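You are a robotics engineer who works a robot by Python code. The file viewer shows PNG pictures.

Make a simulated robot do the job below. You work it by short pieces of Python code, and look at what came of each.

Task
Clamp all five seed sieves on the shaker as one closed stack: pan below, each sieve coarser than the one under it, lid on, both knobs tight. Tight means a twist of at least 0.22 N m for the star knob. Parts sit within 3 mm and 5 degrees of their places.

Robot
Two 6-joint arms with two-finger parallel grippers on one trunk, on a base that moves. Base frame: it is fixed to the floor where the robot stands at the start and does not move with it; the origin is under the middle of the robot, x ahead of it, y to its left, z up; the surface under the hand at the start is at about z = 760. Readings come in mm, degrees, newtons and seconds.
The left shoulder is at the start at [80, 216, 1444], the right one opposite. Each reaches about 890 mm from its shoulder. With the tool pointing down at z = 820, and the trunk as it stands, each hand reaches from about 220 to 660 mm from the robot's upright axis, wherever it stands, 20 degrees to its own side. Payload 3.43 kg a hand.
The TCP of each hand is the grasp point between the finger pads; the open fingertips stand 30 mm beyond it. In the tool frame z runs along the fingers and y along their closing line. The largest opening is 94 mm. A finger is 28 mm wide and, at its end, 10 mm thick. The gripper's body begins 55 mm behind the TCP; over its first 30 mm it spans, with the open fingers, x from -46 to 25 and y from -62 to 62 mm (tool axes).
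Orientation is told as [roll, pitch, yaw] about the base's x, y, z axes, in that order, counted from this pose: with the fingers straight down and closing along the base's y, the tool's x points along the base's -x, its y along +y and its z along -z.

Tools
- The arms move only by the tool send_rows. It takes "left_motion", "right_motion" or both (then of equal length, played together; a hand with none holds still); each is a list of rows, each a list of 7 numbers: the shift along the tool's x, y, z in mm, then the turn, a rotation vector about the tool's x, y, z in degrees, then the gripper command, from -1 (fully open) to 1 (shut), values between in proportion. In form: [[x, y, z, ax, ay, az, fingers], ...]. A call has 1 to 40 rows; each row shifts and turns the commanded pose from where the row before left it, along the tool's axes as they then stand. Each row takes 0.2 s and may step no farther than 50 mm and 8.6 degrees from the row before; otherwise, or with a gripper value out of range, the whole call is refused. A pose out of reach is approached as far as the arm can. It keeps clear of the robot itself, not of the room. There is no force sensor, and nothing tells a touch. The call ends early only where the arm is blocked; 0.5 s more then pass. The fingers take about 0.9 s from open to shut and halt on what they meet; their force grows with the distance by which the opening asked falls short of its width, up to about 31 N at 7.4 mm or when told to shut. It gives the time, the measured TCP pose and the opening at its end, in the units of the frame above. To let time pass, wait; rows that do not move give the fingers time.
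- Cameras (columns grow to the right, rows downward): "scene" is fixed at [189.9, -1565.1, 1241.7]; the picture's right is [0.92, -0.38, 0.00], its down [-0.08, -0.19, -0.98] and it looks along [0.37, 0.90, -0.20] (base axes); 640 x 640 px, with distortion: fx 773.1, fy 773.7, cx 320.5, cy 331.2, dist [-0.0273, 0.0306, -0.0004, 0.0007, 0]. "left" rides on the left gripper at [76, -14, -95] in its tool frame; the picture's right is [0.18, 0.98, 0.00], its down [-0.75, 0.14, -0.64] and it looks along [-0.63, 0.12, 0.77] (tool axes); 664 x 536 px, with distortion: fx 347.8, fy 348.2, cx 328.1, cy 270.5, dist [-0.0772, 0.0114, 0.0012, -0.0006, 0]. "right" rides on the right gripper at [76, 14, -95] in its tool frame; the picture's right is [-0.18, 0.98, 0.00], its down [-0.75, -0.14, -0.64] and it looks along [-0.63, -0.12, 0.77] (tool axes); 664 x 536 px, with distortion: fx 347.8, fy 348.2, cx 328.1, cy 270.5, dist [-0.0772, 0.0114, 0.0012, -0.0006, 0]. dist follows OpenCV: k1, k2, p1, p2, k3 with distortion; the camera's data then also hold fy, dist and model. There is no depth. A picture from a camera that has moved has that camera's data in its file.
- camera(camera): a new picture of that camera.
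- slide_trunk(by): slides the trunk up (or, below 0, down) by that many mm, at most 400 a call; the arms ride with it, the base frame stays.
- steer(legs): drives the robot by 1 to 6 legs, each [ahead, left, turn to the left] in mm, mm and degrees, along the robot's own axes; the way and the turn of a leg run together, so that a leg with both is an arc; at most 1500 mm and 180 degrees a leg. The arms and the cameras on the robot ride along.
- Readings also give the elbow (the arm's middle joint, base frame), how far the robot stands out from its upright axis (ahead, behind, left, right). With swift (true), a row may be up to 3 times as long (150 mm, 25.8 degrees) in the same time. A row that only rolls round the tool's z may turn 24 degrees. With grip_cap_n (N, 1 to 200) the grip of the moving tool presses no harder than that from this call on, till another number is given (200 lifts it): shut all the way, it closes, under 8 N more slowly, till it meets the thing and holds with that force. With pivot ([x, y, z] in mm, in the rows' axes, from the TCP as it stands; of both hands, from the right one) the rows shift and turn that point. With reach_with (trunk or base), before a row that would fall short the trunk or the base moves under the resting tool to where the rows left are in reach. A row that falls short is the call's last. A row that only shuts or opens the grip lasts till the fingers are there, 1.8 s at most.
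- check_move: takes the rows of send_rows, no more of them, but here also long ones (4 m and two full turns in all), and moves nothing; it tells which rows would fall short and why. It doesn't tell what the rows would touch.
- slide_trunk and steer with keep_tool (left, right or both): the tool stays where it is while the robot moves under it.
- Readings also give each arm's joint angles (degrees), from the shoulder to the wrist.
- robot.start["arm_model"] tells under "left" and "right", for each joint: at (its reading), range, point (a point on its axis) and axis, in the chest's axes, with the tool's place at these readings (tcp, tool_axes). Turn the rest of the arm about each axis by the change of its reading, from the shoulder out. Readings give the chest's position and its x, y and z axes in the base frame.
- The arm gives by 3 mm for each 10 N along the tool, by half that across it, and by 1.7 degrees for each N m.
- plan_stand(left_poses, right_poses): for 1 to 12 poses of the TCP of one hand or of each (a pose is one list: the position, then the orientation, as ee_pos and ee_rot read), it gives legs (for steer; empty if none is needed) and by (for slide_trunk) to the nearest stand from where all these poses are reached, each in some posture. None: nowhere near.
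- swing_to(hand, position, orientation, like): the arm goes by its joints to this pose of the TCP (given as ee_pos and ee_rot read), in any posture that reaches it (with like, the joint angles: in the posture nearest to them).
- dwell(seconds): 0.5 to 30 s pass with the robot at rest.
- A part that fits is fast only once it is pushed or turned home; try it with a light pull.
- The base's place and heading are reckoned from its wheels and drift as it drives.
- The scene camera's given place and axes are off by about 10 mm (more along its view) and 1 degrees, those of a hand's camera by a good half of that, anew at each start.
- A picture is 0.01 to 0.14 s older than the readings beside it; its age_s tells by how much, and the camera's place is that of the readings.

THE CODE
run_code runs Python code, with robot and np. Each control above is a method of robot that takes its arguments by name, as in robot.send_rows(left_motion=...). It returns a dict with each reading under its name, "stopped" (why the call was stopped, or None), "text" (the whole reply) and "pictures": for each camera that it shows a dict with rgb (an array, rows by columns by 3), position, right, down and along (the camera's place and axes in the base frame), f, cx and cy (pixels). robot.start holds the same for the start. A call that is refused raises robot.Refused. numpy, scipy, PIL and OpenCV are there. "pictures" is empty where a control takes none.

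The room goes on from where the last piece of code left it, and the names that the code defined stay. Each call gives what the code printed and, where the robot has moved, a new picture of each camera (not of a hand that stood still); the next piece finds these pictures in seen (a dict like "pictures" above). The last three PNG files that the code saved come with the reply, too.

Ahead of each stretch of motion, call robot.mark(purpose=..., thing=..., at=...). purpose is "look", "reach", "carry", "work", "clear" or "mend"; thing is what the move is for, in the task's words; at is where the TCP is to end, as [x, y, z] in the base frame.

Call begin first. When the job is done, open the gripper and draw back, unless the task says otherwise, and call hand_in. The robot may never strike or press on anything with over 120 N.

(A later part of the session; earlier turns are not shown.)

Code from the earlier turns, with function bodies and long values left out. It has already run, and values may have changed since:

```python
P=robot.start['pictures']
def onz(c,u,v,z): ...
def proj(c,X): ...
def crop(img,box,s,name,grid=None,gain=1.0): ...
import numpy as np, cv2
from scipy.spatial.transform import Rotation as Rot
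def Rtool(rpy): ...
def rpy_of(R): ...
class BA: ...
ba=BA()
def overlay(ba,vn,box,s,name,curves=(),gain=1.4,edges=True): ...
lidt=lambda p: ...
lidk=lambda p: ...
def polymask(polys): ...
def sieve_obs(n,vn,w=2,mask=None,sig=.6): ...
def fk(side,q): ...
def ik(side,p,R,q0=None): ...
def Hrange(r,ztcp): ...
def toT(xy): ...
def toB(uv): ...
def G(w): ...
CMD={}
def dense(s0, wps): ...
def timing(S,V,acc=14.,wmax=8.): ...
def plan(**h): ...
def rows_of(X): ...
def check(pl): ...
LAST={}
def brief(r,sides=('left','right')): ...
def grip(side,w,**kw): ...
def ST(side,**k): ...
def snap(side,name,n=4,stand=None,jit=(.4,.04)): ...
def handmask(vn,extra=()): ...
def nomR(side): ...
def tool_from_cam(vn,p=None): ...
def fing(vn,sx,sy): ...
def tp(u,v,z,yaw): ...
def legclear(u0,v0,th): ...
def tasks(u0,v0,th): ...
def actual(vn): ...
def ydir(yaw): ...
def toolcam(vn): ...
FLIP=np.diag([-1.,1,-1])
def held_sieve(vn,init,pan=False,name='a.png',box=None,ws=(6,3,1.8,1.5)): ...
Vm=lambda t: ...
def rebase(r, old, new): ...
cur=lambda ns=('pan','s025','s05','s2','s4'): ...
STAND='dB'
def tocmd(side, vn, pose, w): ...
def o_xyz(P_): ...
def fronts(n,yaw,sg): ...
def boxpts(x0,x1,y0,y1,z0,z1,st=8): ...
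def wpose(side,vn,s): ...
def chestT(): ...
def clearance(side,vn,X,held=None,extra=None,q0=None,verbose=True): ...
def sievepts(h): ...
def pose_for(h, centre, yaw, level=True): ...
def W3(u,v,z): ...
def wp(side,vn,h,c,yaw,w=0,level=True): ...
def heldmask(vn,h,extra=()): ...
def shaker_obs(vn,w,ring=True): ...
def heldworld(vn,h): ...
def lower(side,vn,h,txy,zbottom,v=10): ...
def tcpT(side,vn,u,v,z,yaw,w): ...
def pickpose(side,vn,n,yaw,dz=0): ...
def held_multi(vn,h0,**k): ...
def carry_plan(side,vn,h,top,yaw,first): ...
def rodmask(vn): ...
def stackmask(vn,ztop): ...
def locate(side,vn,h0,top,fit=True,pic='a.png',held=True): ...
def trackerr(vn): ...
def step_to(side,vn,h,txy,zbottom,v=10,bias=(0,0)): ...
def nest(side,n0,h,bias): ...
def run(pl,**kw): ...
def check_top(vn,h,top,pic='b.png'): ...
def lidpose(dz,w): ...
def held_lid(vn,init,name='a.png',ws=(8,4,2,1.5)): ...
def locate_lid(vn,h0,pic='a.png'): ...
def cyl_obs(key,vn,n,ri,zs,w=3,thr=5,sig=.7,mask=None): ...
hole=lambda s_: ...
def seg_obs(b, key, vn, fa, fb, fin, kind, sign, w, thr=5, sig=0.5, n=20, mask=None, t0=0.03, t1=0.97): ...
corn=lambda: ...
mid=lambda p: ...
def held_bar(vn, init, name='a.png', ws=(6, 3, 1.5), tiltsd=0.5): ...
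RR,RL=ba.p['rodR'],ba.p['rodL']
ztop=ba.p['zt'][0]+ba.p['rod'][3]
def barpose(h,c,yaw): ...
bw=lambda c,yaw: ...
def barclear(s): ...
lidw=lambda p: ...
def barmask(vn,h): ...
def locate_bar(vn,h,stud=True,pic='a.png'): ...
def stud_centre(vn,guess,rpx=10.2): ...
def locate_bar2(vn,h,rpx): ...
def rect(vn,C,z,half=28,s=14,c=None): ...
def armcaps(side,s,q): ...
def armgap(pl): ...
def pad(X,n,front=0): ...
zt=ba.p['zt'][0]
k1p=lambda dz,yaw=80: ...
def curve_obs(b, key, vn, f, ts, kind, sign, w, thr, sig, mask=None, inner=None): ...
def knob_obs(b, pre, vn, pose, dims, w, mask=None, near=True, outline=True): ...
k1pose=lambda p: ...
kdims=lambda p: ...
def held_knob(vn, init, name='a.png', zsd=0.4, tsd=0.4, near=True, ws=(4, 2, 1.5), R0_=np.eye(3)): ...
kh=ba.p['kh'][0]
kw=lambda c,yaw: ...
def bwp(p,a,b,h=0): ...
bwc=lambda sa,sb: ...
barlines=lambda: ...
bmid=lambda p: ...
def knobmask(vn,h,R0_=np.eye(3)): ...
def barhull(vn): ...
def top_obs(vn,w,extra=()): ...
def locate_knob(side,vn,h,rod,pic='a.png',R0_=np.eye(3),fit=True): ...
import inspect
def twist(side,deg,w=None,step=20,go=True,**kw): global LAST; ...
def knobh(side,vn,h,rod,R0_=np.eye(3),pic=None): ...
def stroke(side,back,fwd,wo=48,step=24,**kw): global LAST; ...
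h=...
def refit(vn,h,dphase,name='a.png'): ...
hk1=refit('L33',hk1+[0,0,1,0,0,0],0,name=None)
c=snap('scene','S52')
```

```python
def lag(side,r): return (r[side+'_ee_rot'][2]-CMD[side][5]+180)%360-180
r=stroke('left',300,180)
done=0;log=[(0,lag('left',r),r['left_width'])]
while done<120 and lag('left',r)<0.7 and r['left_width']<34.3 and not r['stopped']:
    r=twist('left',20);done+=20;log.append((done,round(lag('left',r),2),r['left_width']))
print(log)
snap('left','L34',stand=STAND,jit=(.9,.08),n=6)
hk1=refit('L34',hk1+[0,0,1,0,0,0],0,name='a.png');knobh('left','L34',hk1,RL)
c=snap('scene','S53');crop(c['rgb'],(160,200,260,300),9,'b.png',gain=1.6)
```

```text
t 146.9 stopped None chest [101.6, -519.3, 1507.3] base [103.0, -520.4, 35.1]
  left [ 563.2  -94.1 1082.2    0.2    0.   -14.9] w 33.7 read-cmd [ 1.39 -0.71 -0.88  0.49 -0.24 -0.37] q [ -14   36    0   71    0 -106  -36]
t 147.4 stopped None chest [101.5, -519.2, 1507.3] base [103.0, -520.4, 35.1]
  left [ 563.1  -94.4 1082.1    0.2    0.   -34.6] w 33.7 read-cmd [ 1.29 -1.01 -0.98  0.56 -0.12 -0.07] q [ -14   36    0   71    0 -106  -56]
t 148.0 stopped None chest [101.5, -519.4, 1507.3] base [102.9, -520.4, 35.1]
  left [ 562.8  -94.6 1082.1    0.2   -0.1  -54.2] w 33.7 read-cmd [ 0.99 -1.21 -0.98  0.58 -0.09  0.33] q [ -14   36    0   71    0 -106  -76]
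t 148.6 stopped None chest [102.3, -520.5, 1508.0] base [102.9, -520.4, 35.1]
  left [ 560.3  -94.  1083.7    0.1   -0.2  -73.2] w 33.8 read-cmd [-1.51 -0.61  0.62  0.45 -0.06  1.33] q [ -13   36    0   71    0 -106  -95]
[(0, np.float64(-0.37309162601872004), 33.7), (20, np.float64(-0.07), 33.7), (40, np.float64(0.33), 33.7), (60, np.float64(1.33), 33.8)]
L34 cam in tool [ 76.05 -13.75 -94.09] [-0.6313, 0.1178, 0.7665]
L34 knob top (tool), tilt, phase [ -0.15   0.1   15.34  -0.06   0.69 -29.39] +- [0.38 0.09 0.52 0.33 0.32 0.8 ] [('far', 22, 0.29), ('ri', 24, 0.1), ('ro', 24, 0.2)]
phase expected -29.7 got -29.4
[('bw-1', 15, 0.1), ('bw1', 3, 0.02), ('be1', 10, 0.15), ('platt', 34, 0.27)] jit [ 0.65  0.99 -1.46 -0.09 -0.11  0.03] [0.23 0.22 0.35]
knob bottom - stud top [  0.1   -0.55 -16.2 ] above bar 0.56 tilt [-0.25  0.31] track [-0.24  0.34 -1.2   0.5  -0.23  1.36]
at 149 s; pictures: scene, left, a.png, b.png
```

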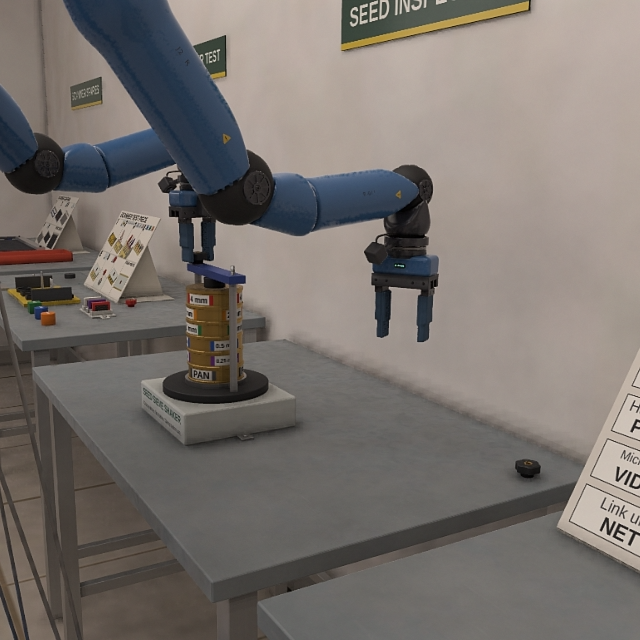

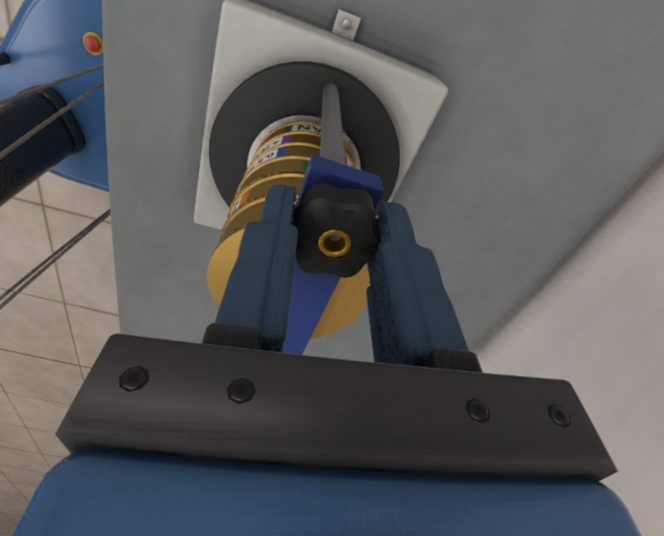

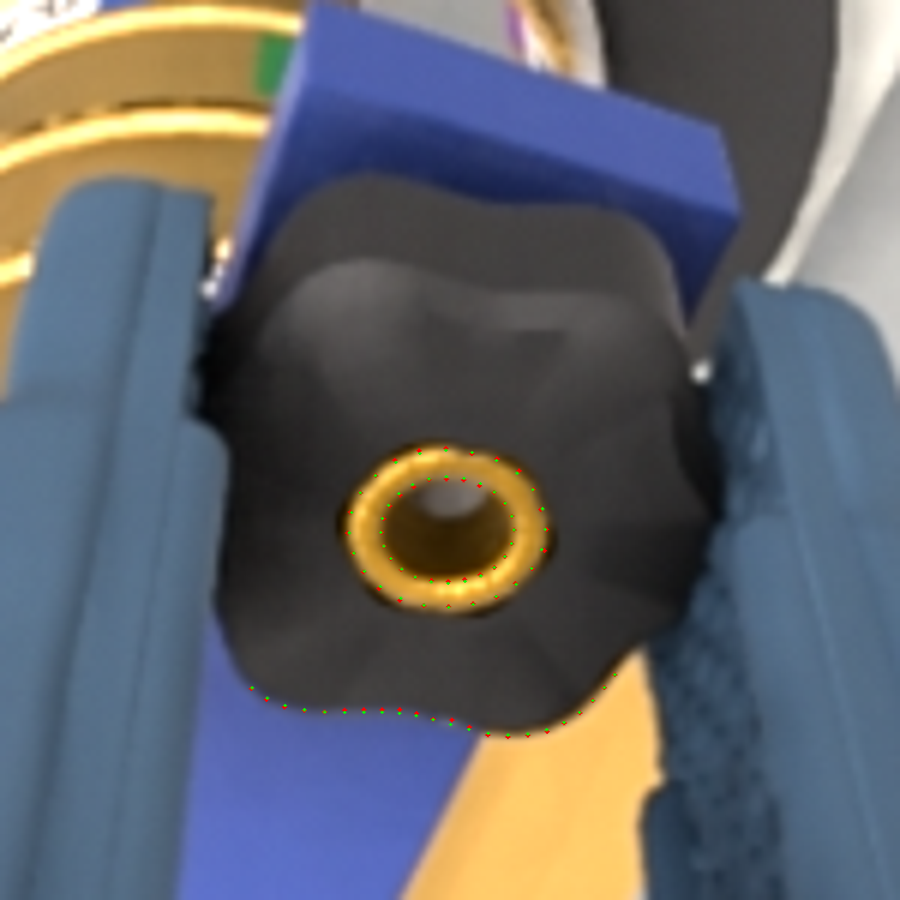

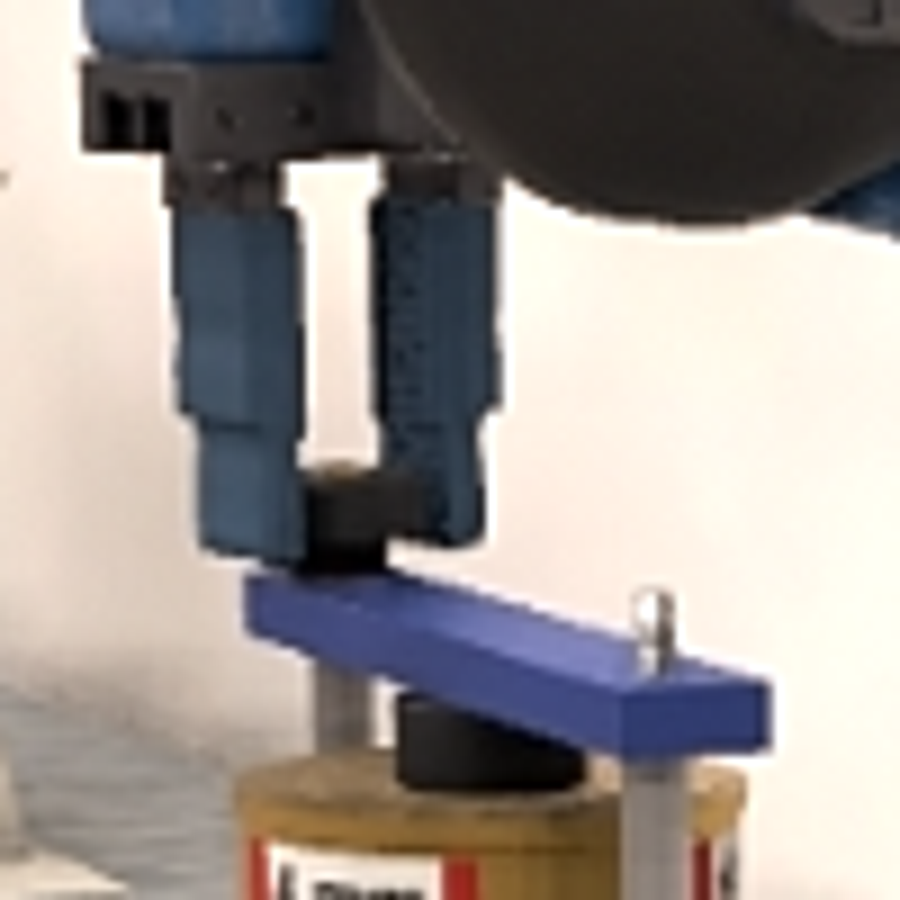

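```python
import cv2
def img(vn): return ba.views[vn]['c']['rgb']
def vedge(I,x0,x1,y0,y1,ch):
    p=ch(I[y0:y1,x0:x1]).mean(1);g=np.abs(np.diff(p));return y0+.5+(g*g*np.arange(len(g))).sum()/(g*g).sum()
blue=lambda I:(I[...,2]-I[...,0])/(I.mean(-1)+30)
for vn in('S44','S47','S50','S52','S53'):
    I=img(vn).astype(float)
    print(vn,'left end bottom %.2f'%vedge(I,188,191,268,276,blue),'left top %.2f'%vedge(I,188,191,260,267,blue),'mid bottom %.2f'%vedge(I,207,211,274,281,blue),'right end bottom %.2f'%vedge(I,238,244,280,288,blue),'right top %.2f'%vedge(I,240,244,271,279,blue))
crop(np.hstack([img('S52')[240:330,175:260],img('S53')[240:330,175:260]]),(0,0,170,90),8,'a.png',gain=1.6)
print(LAST['left_ee_rot'],CMD['left'])
```

```text
S44 left end bottom 270.24 left top 263.43 mid bottom 277.71 right end bottom 283.10 right top 275.08
S47 left end bottom 270.24 left top 263.42 mid bottom 277.77 right end bottom 283.10 right top 275.09
S50 left end bottom 270.26 left top 263.64 mid bottom 277.70 right end bottom 283.09 right top 275.09
S52 left end bottom 270.27 left top 263.62 mid bottom 277.71 right end bottom 283.09 right top 275.09
S53 left end bottom 270.38 left top 263.30 mid bottom 277.64 right end bottom 283.09 right top 275.08
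[0.1, -0.2, -73.2] [ 561.81  -93.39 1083.08   -0.35   -0.14  -74.53    0.  ]
at 149 s; pictures: a.png
```

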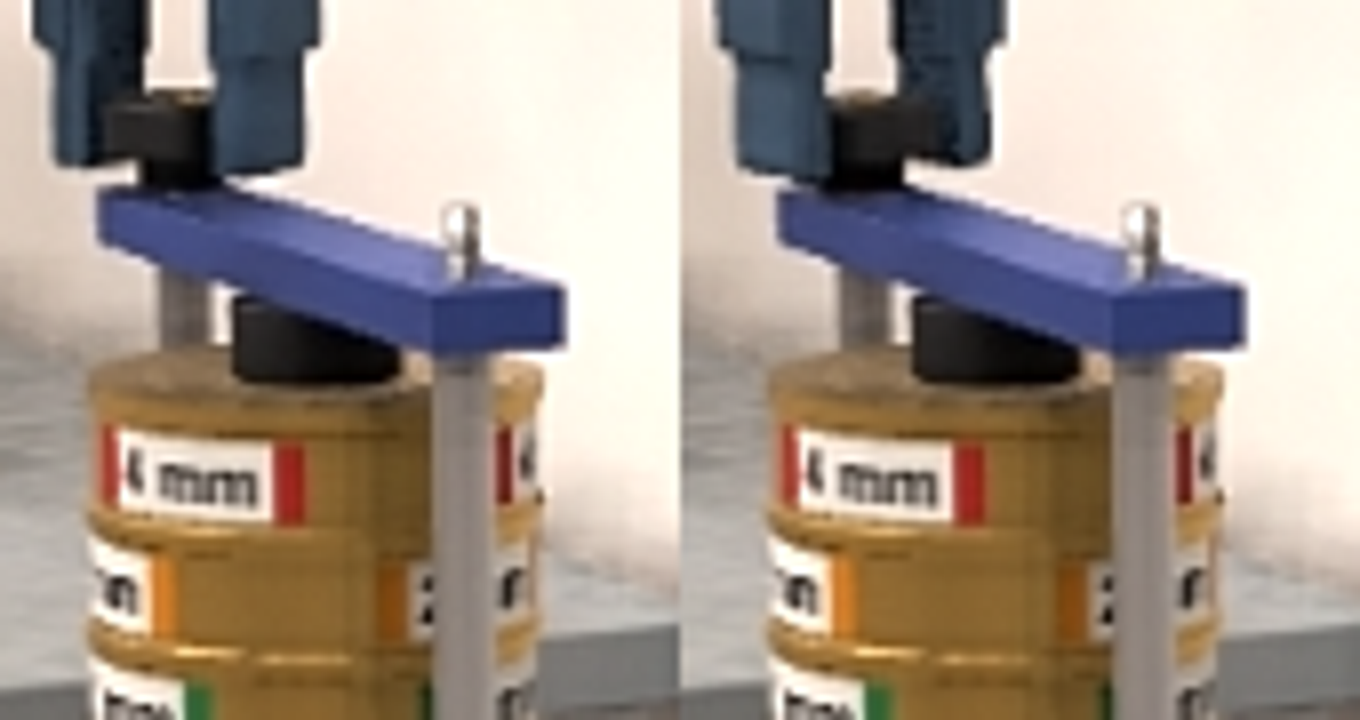

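```python
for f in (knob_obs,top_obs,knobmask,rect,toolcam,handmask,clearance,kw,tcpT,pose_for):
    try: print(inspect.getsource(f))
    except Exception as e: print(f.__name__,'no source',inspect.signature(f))
print(ba.p['k2'],ba.sd['k2'],ba.p['k1'],[k for k in ba.obs if 'k2' in k])
snap('right','R42',stand=STAND,jit=(.9,.08),n=8)
crop(img('R42'),(88,148,168,228),10,'a.png',gain=2)
from PIL import Image
Image.fromarray(np.clip(img('R42')*1.3,0,255).astype(np.uint8)).save('b.png')
```

```text
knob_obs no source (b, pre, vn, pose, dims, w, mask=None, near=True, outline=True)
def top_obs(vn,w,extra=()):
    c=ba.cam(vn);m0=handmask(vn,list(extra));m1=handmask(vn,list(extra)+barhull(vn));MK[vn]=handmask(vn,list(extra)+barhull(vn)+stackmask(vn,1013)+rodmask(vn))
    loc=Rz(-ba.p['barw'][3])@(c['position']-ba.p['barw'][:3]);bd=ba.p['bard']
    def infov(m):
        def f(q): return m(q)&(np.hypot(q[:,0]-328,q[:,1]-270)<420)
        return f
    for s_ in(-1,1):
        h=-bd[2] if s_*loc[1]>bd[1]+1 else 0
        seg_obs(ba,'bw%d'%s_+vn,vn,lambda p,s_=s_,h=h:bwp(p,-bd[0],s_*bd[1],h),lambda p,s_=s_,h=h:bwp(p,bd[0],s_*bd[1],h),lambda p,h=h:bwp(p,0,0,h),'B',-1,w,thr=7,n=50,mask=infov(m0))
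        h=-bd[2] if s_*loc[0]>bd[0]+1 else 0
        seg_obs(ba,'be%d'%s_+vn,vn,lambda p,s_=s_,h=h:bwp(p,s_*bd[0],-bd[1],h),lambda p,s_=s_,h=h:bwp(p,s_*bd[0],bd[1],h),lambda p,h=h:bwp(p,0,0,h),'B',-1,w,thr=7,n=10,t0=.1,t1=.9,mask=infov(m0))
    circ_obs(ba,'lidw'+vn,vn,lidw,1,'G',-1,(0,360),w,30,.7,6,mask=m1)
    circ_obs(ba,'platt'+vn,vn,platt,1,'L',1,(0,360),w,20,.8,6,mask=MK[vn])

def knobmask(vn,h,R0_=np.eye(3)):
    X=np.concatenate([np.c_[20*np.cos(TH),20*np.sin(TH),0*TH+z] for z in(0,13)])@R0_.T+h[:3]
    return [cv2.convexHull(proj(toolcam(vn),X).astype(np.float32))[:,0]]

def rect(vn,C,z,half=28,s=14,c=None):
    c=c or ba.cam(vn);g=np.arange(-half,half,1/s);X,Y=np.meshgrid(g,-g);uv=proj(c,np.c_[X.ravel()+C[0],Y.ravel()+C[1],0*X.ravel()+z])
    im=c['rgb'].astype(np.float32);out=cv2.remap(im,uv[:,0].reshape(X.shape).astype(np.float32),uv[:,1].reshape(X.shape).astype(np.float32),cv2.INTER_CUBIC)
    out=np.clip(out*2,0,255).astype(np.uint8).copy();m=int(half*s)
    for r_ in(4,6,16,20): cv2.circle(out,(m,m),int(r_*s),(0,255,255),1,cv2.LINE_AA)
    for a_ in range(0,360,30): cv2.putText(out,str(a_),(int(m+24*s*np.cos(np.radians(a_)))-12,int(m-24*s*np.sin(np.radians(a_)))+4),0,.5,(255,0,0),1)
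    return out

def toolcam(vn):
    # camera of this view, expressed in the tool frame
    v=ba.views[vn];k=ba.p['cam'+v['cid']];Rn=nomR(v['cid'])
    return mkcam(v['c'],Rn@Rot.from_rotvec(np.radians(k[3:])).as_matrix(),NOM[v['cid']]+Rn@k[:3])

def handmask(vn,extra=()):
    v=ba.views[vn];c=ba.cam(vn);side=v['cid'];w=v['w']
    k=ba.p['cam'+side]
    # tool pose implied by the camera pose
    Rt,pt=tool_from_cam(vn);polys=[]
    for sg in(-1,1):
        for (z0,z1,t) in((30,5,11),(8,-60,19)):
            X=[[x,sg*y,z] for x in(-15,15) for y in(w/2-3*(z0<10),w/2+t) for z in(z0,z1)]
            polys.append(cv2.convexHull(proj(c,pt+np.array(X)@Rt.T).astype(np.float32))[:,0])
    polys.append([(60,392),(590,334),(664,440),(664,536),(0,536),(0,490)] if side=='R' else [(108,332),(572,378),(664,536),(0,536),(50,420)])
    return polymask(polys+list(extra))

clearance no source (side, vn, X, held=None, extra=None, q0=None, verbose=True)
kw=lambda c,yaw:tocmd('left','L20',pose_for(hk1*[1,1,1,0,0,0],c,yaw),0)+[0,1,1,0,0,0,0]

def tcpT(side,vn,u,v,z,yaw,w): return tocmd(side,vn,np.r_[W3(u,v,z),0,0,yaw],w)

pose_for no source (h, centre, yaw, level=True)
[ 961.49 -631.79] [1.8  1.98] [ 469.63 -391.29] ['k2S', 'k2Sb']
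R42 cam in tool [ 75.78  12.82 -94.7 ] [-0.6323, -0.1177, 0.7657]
at 149 s; pictures: a.png, b.png
```

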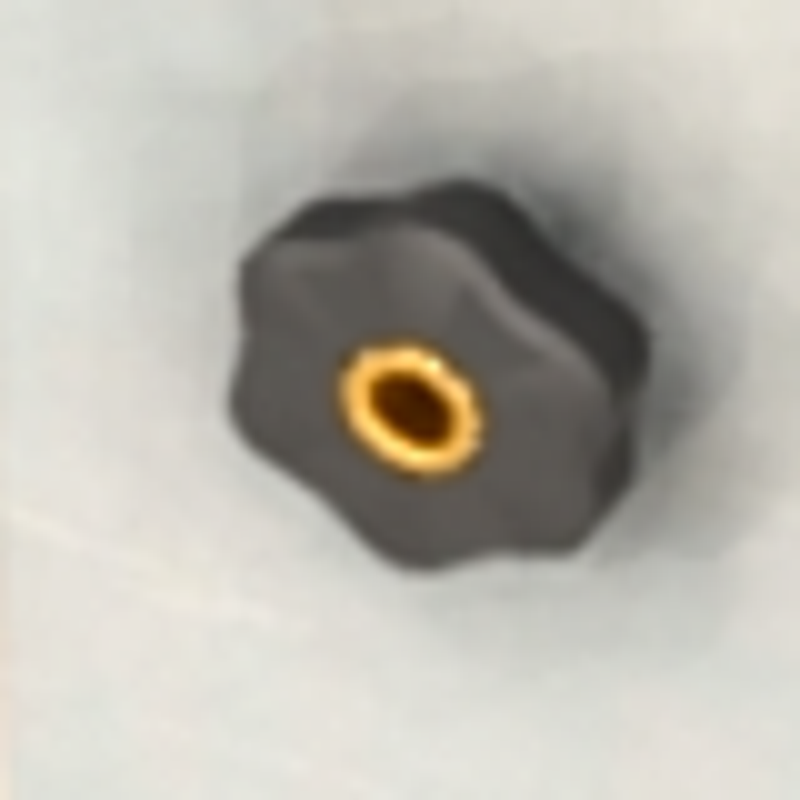

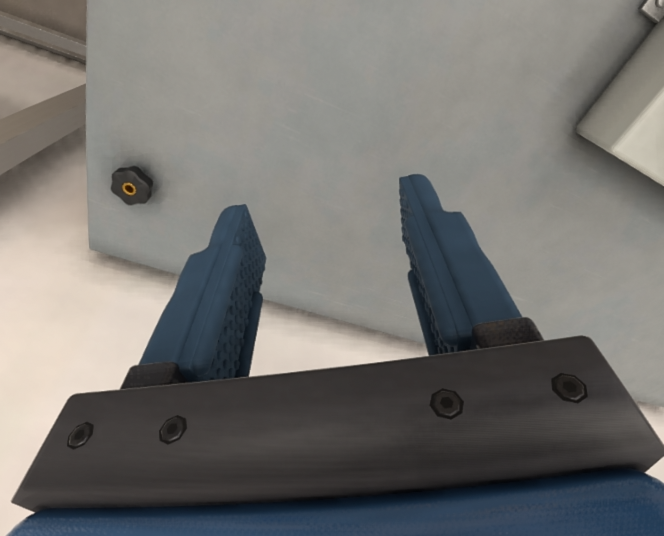

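```python
P=onz(ba.cam('R42'),np.array([[88+41.1,148+40.9]])-.5,zt+kh);print(P)
P=np.array(P).ravel()
Image.fromarray(rect('R42',P,zt+kh-1)).save('a.png')
def table_knob(vn,init,name=None,ws=(4,2,1.5)):
    b=BA();b.add('camX',np.zeros(6));b.view(vn,ba.cam(vn),'X');b.add('k',init,[8,8,.5,20])
    pose=lambda p:(p['k'][:3],np.eye(3),p['k'][3]);m=handmask(vn)
    for w in ws:
        knob_obs(b,'',vn,pose,lambda p:ba.p['kd'],w,m,True);b.solve(free=['k'])
    print(vn,'knob top (world), phase',b.p['k'],'+-',b.sd['k'],[(k,len(o[3][0]),round(float(np.median(abs(b.res1(o,b.p,{})*o[4]))),2)) for k,o in b.obs.items()])
    if name:
        u=proj(ba.cam(vn),b.p['k'][None,:3])[0].astype(int);overlay(b,vn,(u[0]-60,u[1]-60,u[0]+60,u[1]+60),7,name,gain=2)
    return b.p['k'].copy()
for ph in(0,20,40): k=table_knob('R42',np.r_[P[:2],zt+kh,ph],'b.png' if ph==20 else None)
print(FLIP)
```

```text
Traceback (most recent call last):
  File "code96", line 1, in <module>
    P=onz(ba.cam('R42'),np.array([[88+41.1,148+40.9]])-.5,zt+kh);print(P)
TypeError: onz() missing 1 required positional argument: 'z'
at 149 s; pictures: none, as the robot has not moved
```

```python
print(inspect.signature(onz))
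P=onz(ba.cam('R42'),88+41.1-.5,148+40.9-.5,zt+kh);print(P)
P=np.array(P).ravel()
Image.fromarray(rect('R42',P,zt+kh-1)).save('a.png')
def table_knob(vn,init,name=None,ws=(4,2,1.5)):
    b=BA();b.add('camX',np.zeros(6));b.view(vn,ba.cam(vn),'X');b.add('k',init,[8,8,.5,20])
    pose=lambda p:(p['k'][:3],np.eye(3),p['k'][3]);m=handmask(vn)
    for w in ws:
        knob_obs(b,'',vn,pose,lambda p:ba.p['kd'],w,m,True);b.solve(free=['k'])
    print(vn,'knob top (world), phase',b.p['k'],'+-',b.sd['k'],[(k,len(o[3][0]),round(float(np.median(abs(b.res1(o,b.p,{})*o[4]))),2)) for k,o in b.obs.items()])
    if name:
        u=proj(ba.cam(vn),b.p['k'][None,:3])[0].astype(int);overlay(b,vn,(u[0]-60,u[1]-60,u[0]+60,u[1]+60),7,name,gain=2)
    return b.p['k'].copy()
for ph in(0,20,40): k=table_knob('R42',np.r_[P[:2],zt+kh,ph],'b.png' if ph==20 else None)
print(FLIP)
```

```text
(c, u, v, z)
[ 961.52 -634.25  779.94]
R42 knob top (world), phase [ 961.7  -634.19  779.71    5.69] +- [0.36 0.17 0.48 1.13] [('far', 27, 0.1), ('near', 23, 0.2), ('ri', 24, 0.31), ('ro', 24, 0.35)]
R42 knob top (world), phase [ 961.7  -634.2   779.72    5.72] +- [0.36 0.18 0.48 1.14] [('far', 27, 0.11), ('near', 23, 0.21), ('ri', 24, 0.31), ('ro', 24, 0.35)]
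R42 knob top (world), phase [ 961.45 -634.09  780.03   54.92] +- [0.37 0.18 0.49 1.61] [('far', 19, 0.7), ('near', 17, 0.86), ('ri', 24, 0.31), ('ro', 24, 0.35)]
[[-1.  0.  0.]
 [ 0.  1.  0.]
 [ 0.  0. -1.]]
at 149 s; pictures: a.png, b.png
```

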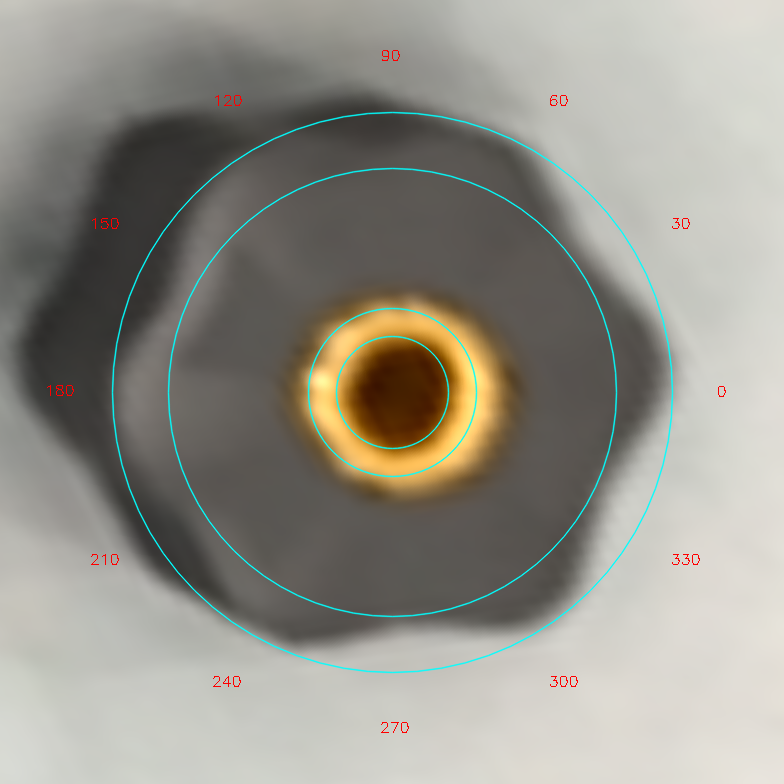

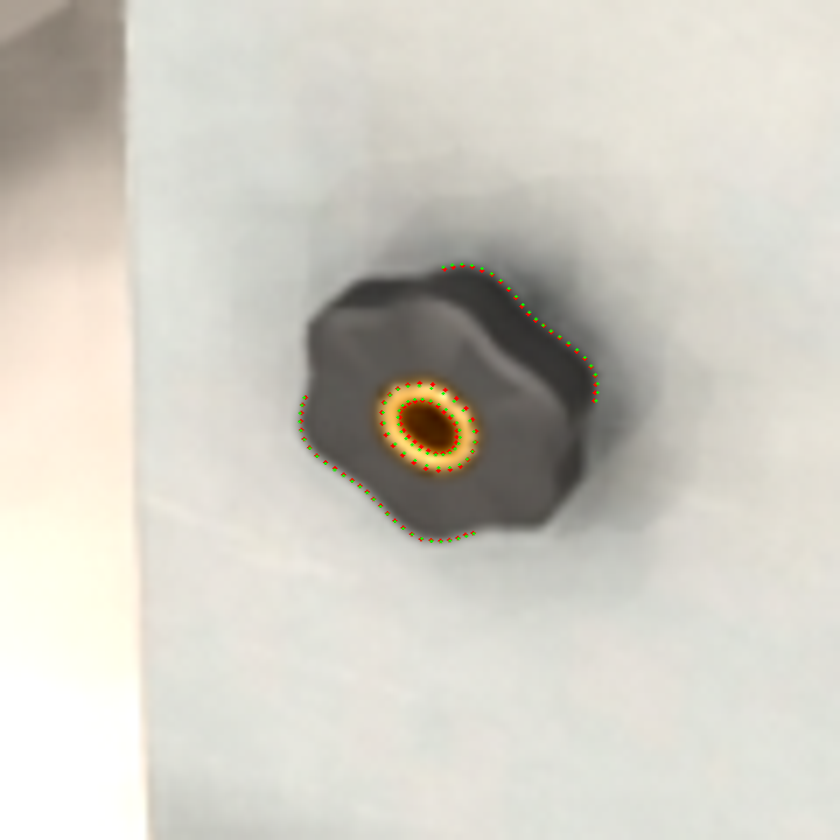

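```python
k2=table_knob('R42',np.r_[P[:2],zt+kh,5.7])
park=np.r_[o_xyz(W3(450,-10,1103)),CMD['left'][3:6],56]
print(park)
up=ST('left',dz=26);up[6]=56
robot.mark(purpose='clear',thing='star knob',at=[round(float(v)) for v in park[:3]])
r=grip('left',56)
print('yaw lag after release',lag('left',r))
snap('left','L35',stand=STAND,jit=(.9,.08),n=4)
h35=refit('L35',hk1,-1.6,name=None)
pl=plan(left=[(up,10,14),(park,0,35)])
print(check(pl))
r=run(pl)
```

```text
R42 knob top (world), phase [ 961.7  -634.19  779.71    5.65] +- [0.36 0.17 0.48 1.13] [('far', 27, 0.1), ('near', 23, 0.2), ('ri', 24, 0.3), ('ro', 24, 0.35)]
[ 439.52   54.58 1102.74   -0.35   -0.14  -74.53   56.  ]
t 149.6 stopped None chest [101.5, -520.4, 1506.6] base [102.9, -520.3, 35.1]
  left [ 560.7  -90.8 1084.5    0.    -0.2  -74.6] w 55.9 read-cmd [-1.11  2.59  1.42  0.35 -0.06 -0.07] q [ -13   36    0   71    0 -106  -96]
yaw lag after release -0.0741156038183135
L35 cam in tool [ 75.24 -14.14 -93.86] [-0.6313, 0.1172, 0.7666]
L35 knob top (tool), tilt, phase [ -1.49  -0.24  15.63  -0.06   0.9  -27.72] +- [0.36 0.09 0.48 0.32 0.31 0.71] [('far', 27, 0.12), ('ri', 21, 0.11), ('ro', 24, 0.15)]
phase expected -31.0 got -27.7
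rows {'left': 10} every row is in reach
None
t 152.1 stopped None chest [101.3, -520.3, 1506.6] base [103.0, -520.4, 35.1]
  left [ 437.8   58.  1103.5    0.    -0.2  -74.6] w 55.9 read-cmd [-1.72  3.42  0.76  0.35 -0.06 -0.07] q [   7   32    0   81    0 -113 -117]
at 152 s; pictures: scene, left
```

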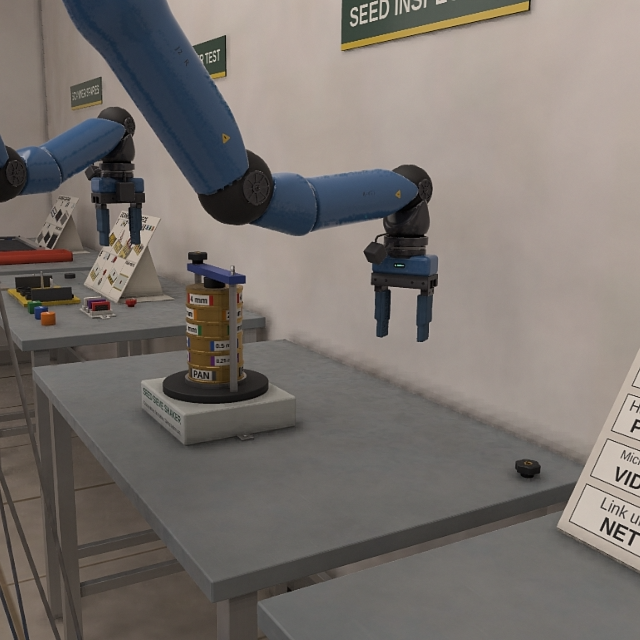

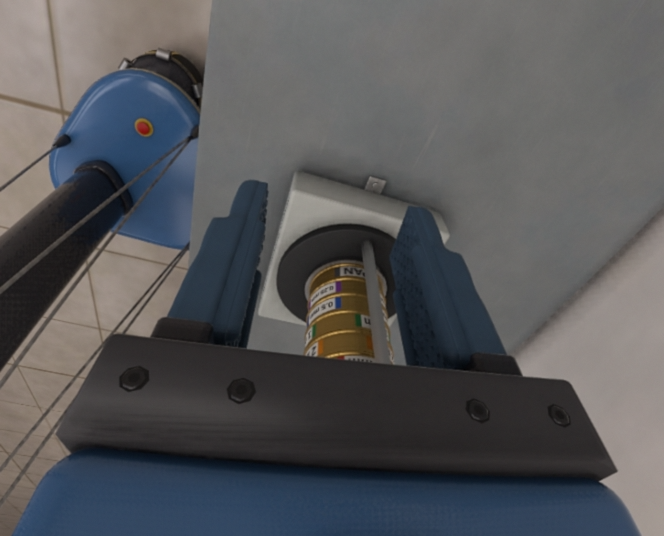

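```python
TILT=25.
def gpose(k,yaw,dz=0):
    # TCP pose that holds the star's middle at tool z=22.5 on the tool axis
    R=Rtool([0,-TILT,yaw]);c=np.array(k[:3])-[0,0,6.1]
    return np.r_[c-R@[0,0,22.5]+[0,0,dz],0,-TILT,yaw]
YK=k2[3]-30
g=gpose(k2,YK);print(g,'low finger corner above table',min((g[:3]+Rtool(g[3:])@[x,0,30])[2] for x in(-14,14))-zt)
BY=-235
pre=tocmd('right','R42',gpose(k2,YK,42-BY),58);print(pre)
pl=plan(right=[(pre,0,30)]);check(pl)
print(robot.plan_stand(right_poses=[list(map(float,tocmd('right','R42',g,58)[:6]))])['text'][:400])
```

```text
[ 953.04 -630.27  794.      0.    -25.    -24.35] low finger corner above table 1.7906004825121045
[ 951.15 -619.   1070.75   -0.26  -25.51  -24.     58.  ]
rows {'right': 11} every row is in reach
legs: [[75.0, 0.0, 0.0]]
by: -400.0
at 152 s; pictures: scene
```

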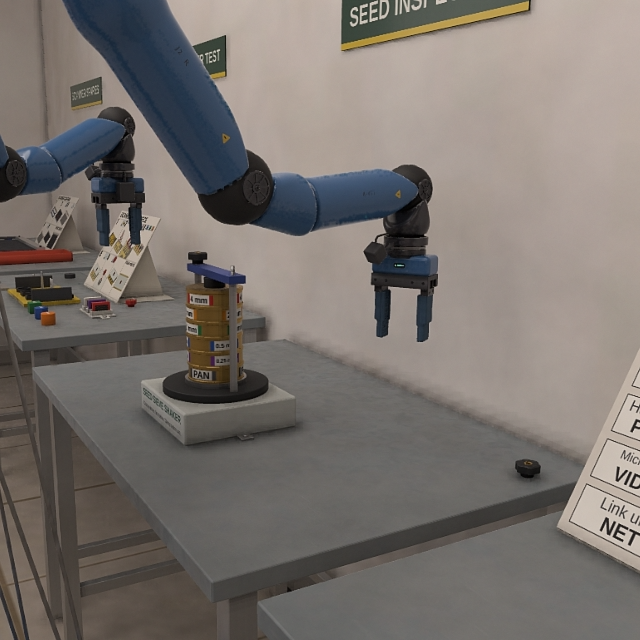

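```python
def gpose(k,yaw,dz=0,h=(1,0,24)):
    R=Rtool([0,-TILT,yaw]);c=np.array(k[:3])-[0,0,6.1]
    return np.r_[c-R@np.array(h,float)+[0,0,dz],0,-TILT,yaw]
g=gpose(k2,YK);print(g,'low finger corner above table',min((g[:3]+Rtool(g[3:])@[x,0,30])[2] for x in(-14,14))-zt)
pre=tocmd('right','R42',gpose(k2,YK,42-BY),58)
for extra in(0,-10,-20,-30):
    low=tocmd('right','R42',gpose(k2,YK,extra-BY),58)
    print(extra,end=' ');check(plan(right=[(pre,0,30),(low,0,20)]))
for yaw in(20,35,50):
  for dz in (25,):
    st=tocmd('right','R42',gpose(np.r_[RR,ztop+kh+dz],yaw),58)
    print(yaw,st,end=' ');check(plan(right=[(st,0,30)]))
for z in(1083,1088,1093,1100):
    st=tocmd('right','R42',np.r_[RR,z,0,0,50],58)
    print(z,end=' ');check(plan(right=[(st,0,30)]))
```

```text
[ 953.29 -630.39  795.78    0.    -25.    -24.35] low finger corner above table 3.572680424807686
0 rows {'right': 13} every row is in reach
-10 rows {'right': 14} every row is in reach
-20 rows {'right': 14} every row is in reach
-30 rows {'right': 15} every row is in reach
20 [ 576.28 -257.99 1123.82   -0.26  -25.51   20.35   58.  ] rows {'right': 14} every row is in reach
35 [ 577.41 -260.12 1123.82   -0.26  -25.51   35.35   58.  ] rows {'right': 14} every row is in reach
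50 [ 579.05 -261.89 1123.82   -0.26  -25.51   50.35   58.  ] rows {'right': 14} every row is in reach
1083 rows {'right': 14} every row is in reach
1088 rows {'right': 14} every row is in reach
1093 rows {'right': 14} every row is in reach
1100 rows {'right': 14} right hand would fall short: row 13 (row 13: joint 5 at its end (1 is at the shoulder); short by 10.0 mm and 0.0 degrees; no clear posture reaches the last pose from here; it does with the base -71.0 mm ahead and 71.0 to the left; it does with the tool turned by [10.0, 12.0, 0.0] degrees about the base axes; with reach_with the robot looks for a place from which the rows are in reach)
at 152 s; pictures: scene
```

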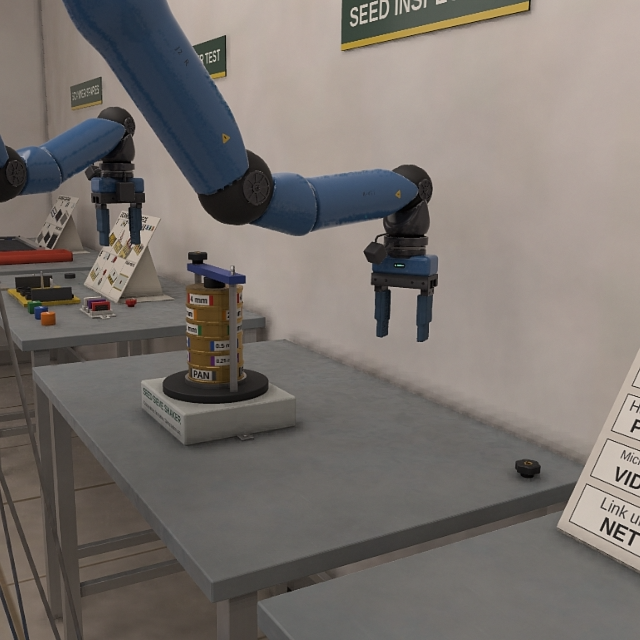

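```python
gg=tocmd('right','R42',g,58)
robot.mark(purpose='reach',thing='star knob',at=[round(float(v)) for v in gg[:3]])
r=run(plan(right=[(pre,0,30)]))
r=robot.slide_trunk(by=BY)
for k in CMD: CMD[k][2]+=BY
LAST=r;brief(r)
snap('right','R43',stand=STAND,jit=(.9,.08),n=6)
k2b=table_knob('R43',k2,'a.png')
```

```text
t 154.7 stopped None chest [101.3, -520.3, 1506.6] base [103.0, -520.4, 35.1]
  right [ 952.5 -616.4 1073.5   -0.4  -25.2  -23.9] w 57.6 read-cmd [ 1.1   2.72  0.97 -0.14  0.31  0.1 ] q [ 28  41   0  55 -13 -75  32]
t 158.1 stopped None chest [100.0, -519.2, 1273.9] base [103.0, -520.4, 35.1]
  left [437.2  56.3 868.    0.   -0.2 -74.6] w 55.9 read-cmd [-2.32  1.72  0.26  0.35 -0.06 -0.07] q [   7   32    0   81    0 -113 -117]
  right [ 951.4 -615.8  838.6   -0.5  -25.3  -23.7] w 57.6 read-cmd [ 0.    3.32  1.07 -0.24  0.21  0.3 ] q [ 28  41   0  55 -13 -75  32]
R43 cam in tool [ 75.67  16.48 -94.21] [-0.6315, -0.115, 0.7668]
R43 knob top (world), phase [ 963.62 -632.94  779.83    5.56] +- [0.22 0.14 0.24 0.6 ] [('far', 27, 0.1), ('near', 19, 0.09), ('ri', 24, 0.4), ('ro', 24, 0.1)]
at 158 s; pictures: scene, right, left, a.png
```

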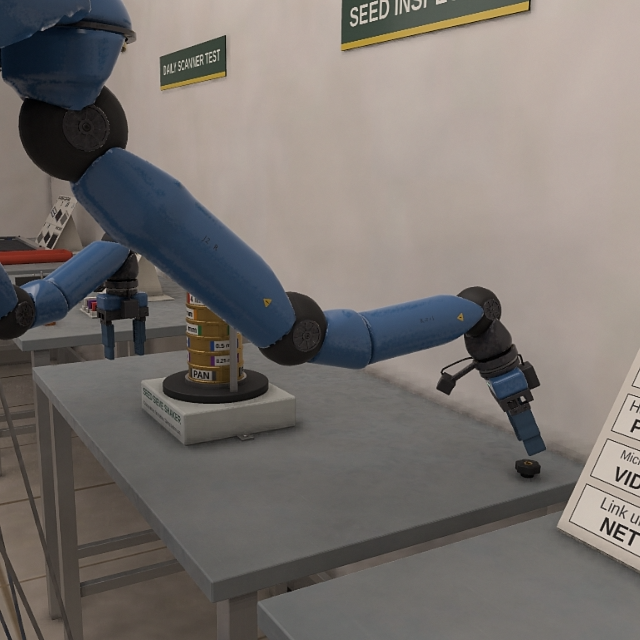

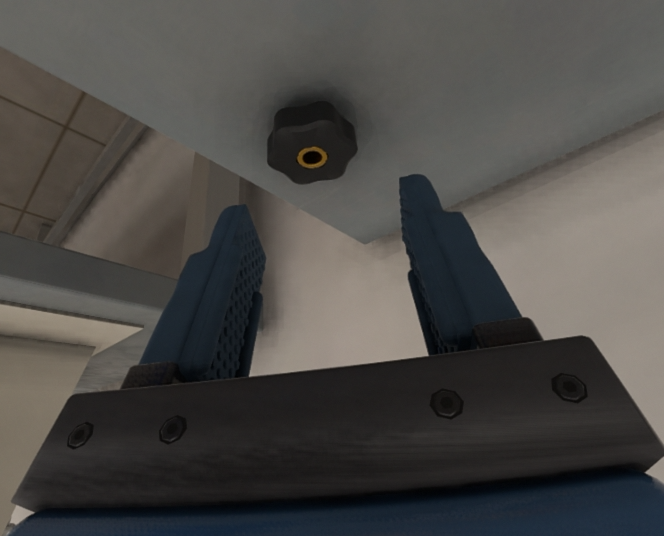

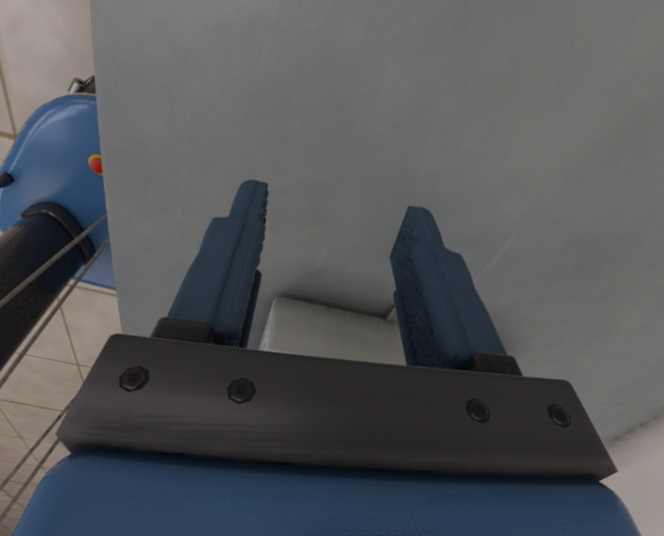

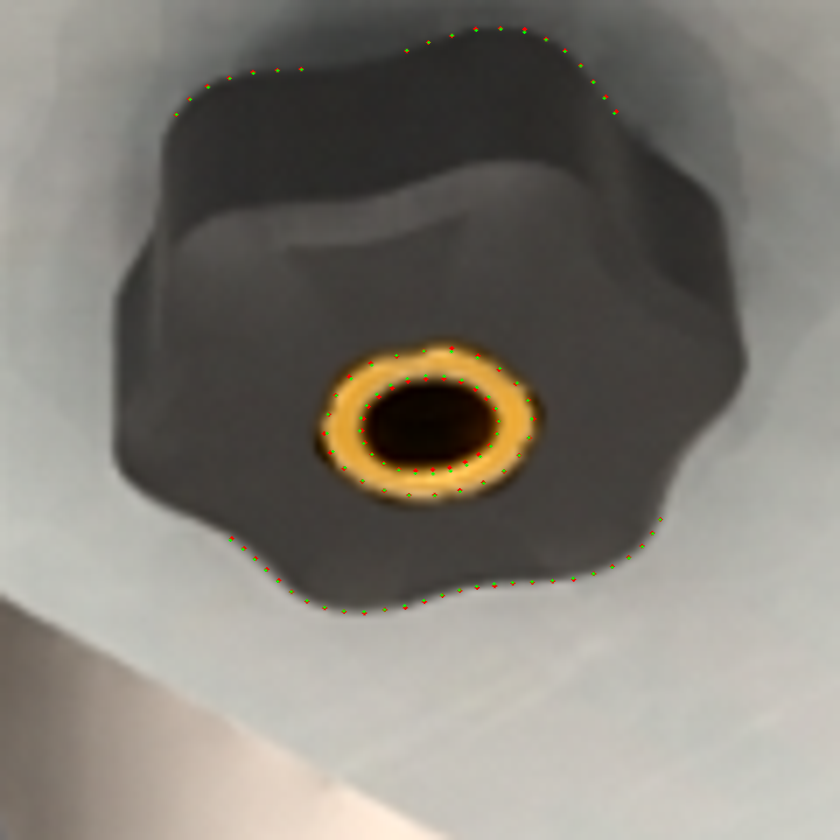

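```python
g=gpose(k2b,k2b[3]-30)
gg=tocmd('right','R43',g,48);print(gg,CMD['right'])
mid=gg.copy();mid[2]+=10
r=run(plan(right=[(mid,5,18),(gg,0,7)]))
snap('right','R44',stand=STAND,jit=(.9,.08),n=6)
R0t=(Rtool([0,-TILT,0]).T@Rtool([0,0,0]));print(R0t)
h0=np.r_[np.array([1,0,24.])+R0t@[0,0,-6.1],0,0,-30]
hk2=held_knob('R44',h0,'a.png',zsd=2,R0_=R0t);print(h0)
```

```text
[ 950.89 -623.22  794.83    0.16  -25.16  -24.42   48.  ] [ 951.4  -619.12  837.53   -0.26  -25.51  -24.     58.  ]
t 159.5 stopped None chest [100.3, -519.0, 1273.9] base [103.0, -520.4, 35.1]
  right [ 951.5 -620.1  795.6    0.   -25.1  -24.3] w 48.5 read-cmd [ 0.61  3.12  0.77 -0.16  0.06  0.12] q [ 29  42   0  47 -14 -67  34]
R44 cam in tool [ 77.01  14.87 -94.82] [-0.6311, -0.1188, 0.7665]
[[ 0.91  0.    0.42]
 [ 0.    1.    0.  ]
 [-0.42  0.    0.91]]
R44 knob top (tool), tilt, phase [ -2.5    0.71  18.55   0.04  -0.78 -30.33] +- [0.33 0.07 0.48 0.29 0.25 0.98] [('far', 27, 0.52), ('near', 5, 0.3), ('ri', 24, 0.35), ('ro', 24, 0.29)]
[ -1.58   0.    18.47   0.     0.   -30.  ]
at 159 s; pictures: scene, right, a.png
```

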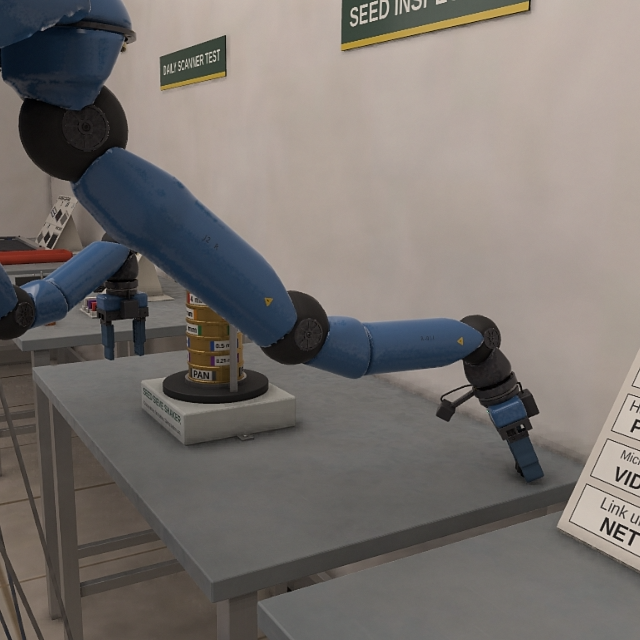

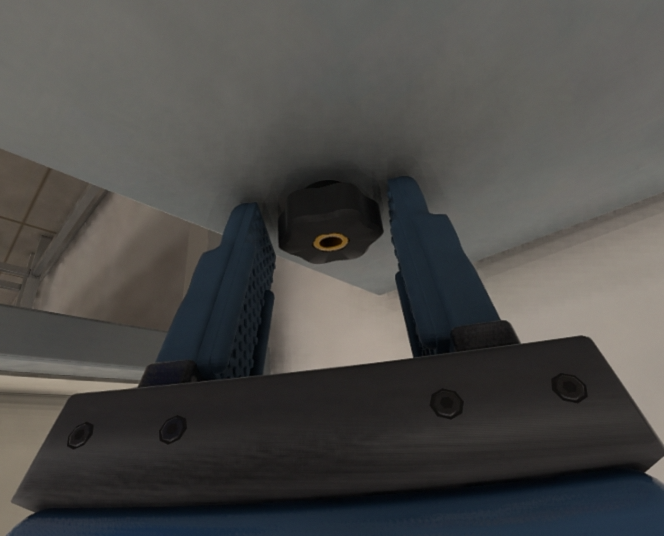

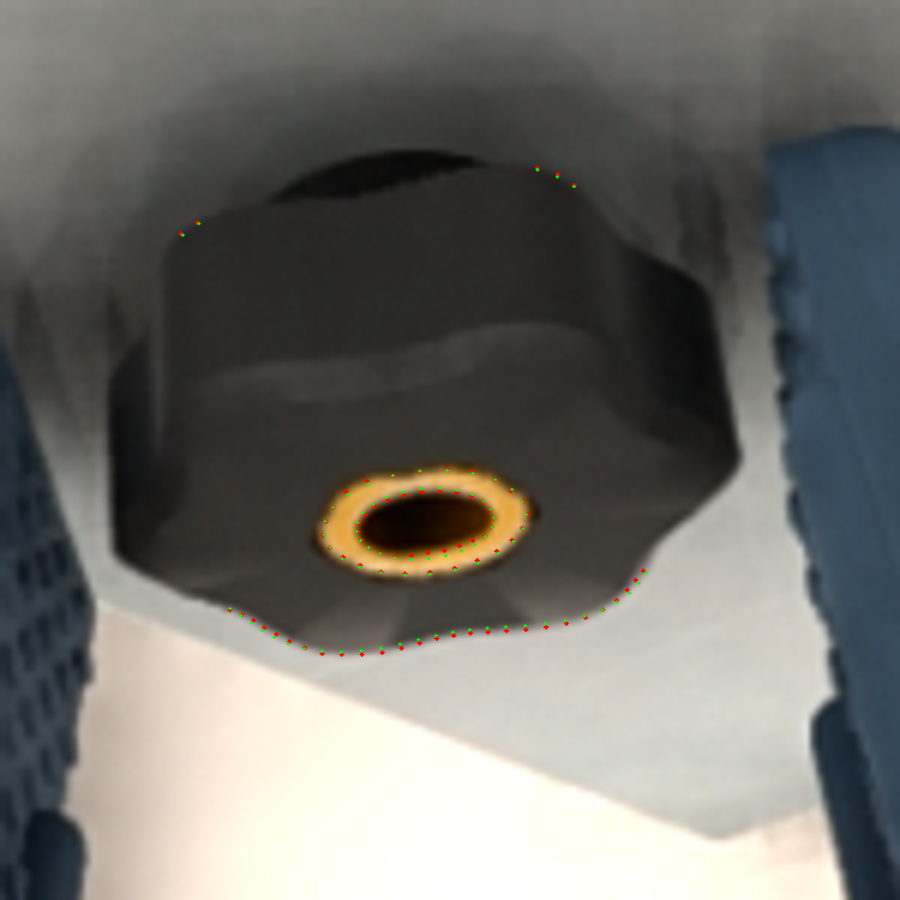

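```python
r=grip('right',0)
snap('right','R45',stand=STAND,jit=(.9,.08),n=6)
hk2=held_knob('R45',hk2,None,zsd=2,R0_=R0t)
print(r['trunk travel left (down, up)'])
assert 32.5<r['right_width']<35
hov=tocmd('right','R45',gpose(np.r_[RR,ztop+kh+3],40),0)
robot.mark(purpose='carry',thing='star knob',at=[round(float(v)) for v in hov[:3]])
r=robot.slide_trunk(by=-BY)
for k in CMD: CMD[k][2]-=BY
LAST=r;brief(r);print(r['trunk travel left (down, up)'])
snap('right','R46',stand=STAND,jit=(.9,.08),n=6)
hk2=held_knob('R46',hk2,'a.png',zsd=2,R0_=R0t)
```

```text
t 160.6 stopped None chest [100.4, -519.0, 1273.8] base [103.0, -520.4, 35.1]
  right [ 951.8 -620.2  794.9    0.   -25.1  -24.3] w 33.7 read-cmd [ 0.91  3.02  0.07 -0.16  0.06  0.12] q [ 29  42   0  46 -14 -67  34]
R45 cam in tool [ 76.97  14.64 -94.92] [-0.6314, -0.1193, 0.7663]
R45 knob top (tool), tilt, phase [ -3.42  -0.53  19.35   0.12  -1.29 -30.36] +- [0.51 0.1  0.72 0.3  0.27 1.03] [('far', 25, 0.39), ('ri', 24, 0.29), ('ro', 24, 0.2)]
[-604.0, 236.0]
t 164.0 stopped None chest [102.2, -518.2, 1507.6] base [103.0, -520.4, 35.1]
  left [ 437.5   57.7 1101.8   -0.1   -0.2  -74.6] w 55.9 read-cmd [-2.02  3.12 -0.94  0.25 -0.06 -0.07] q [   7   32    0   81    0 -113 -117]
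  right [ 951.3 -619.4 1029.4    0.   -25.1  -24.2] w 33.7 read-cmd [ 0.41  3.82 -0.43 -0.16  0.06  0.22] q [ 28  42   0  47 -14 -67  34]
[-839.0, 1.0]
R46 cam in tool [ 77.05  14.83 -94.18] [-0.6302, -0.1189, 0.7673]
R46 knob top (tool), tilt, phase [ -2.66  -0.39  18.32   0.11  -1.2  -30.5 ] +- [0.26 0.06 0.38 0.28 0.23 0.73] [('far', 25, 0.41), ('near', 14, 0.22), ('ri', 24, 0.35), ('ro', 24, 0.21)]
at 164 s; pictures: scene, right, left, a.png
```

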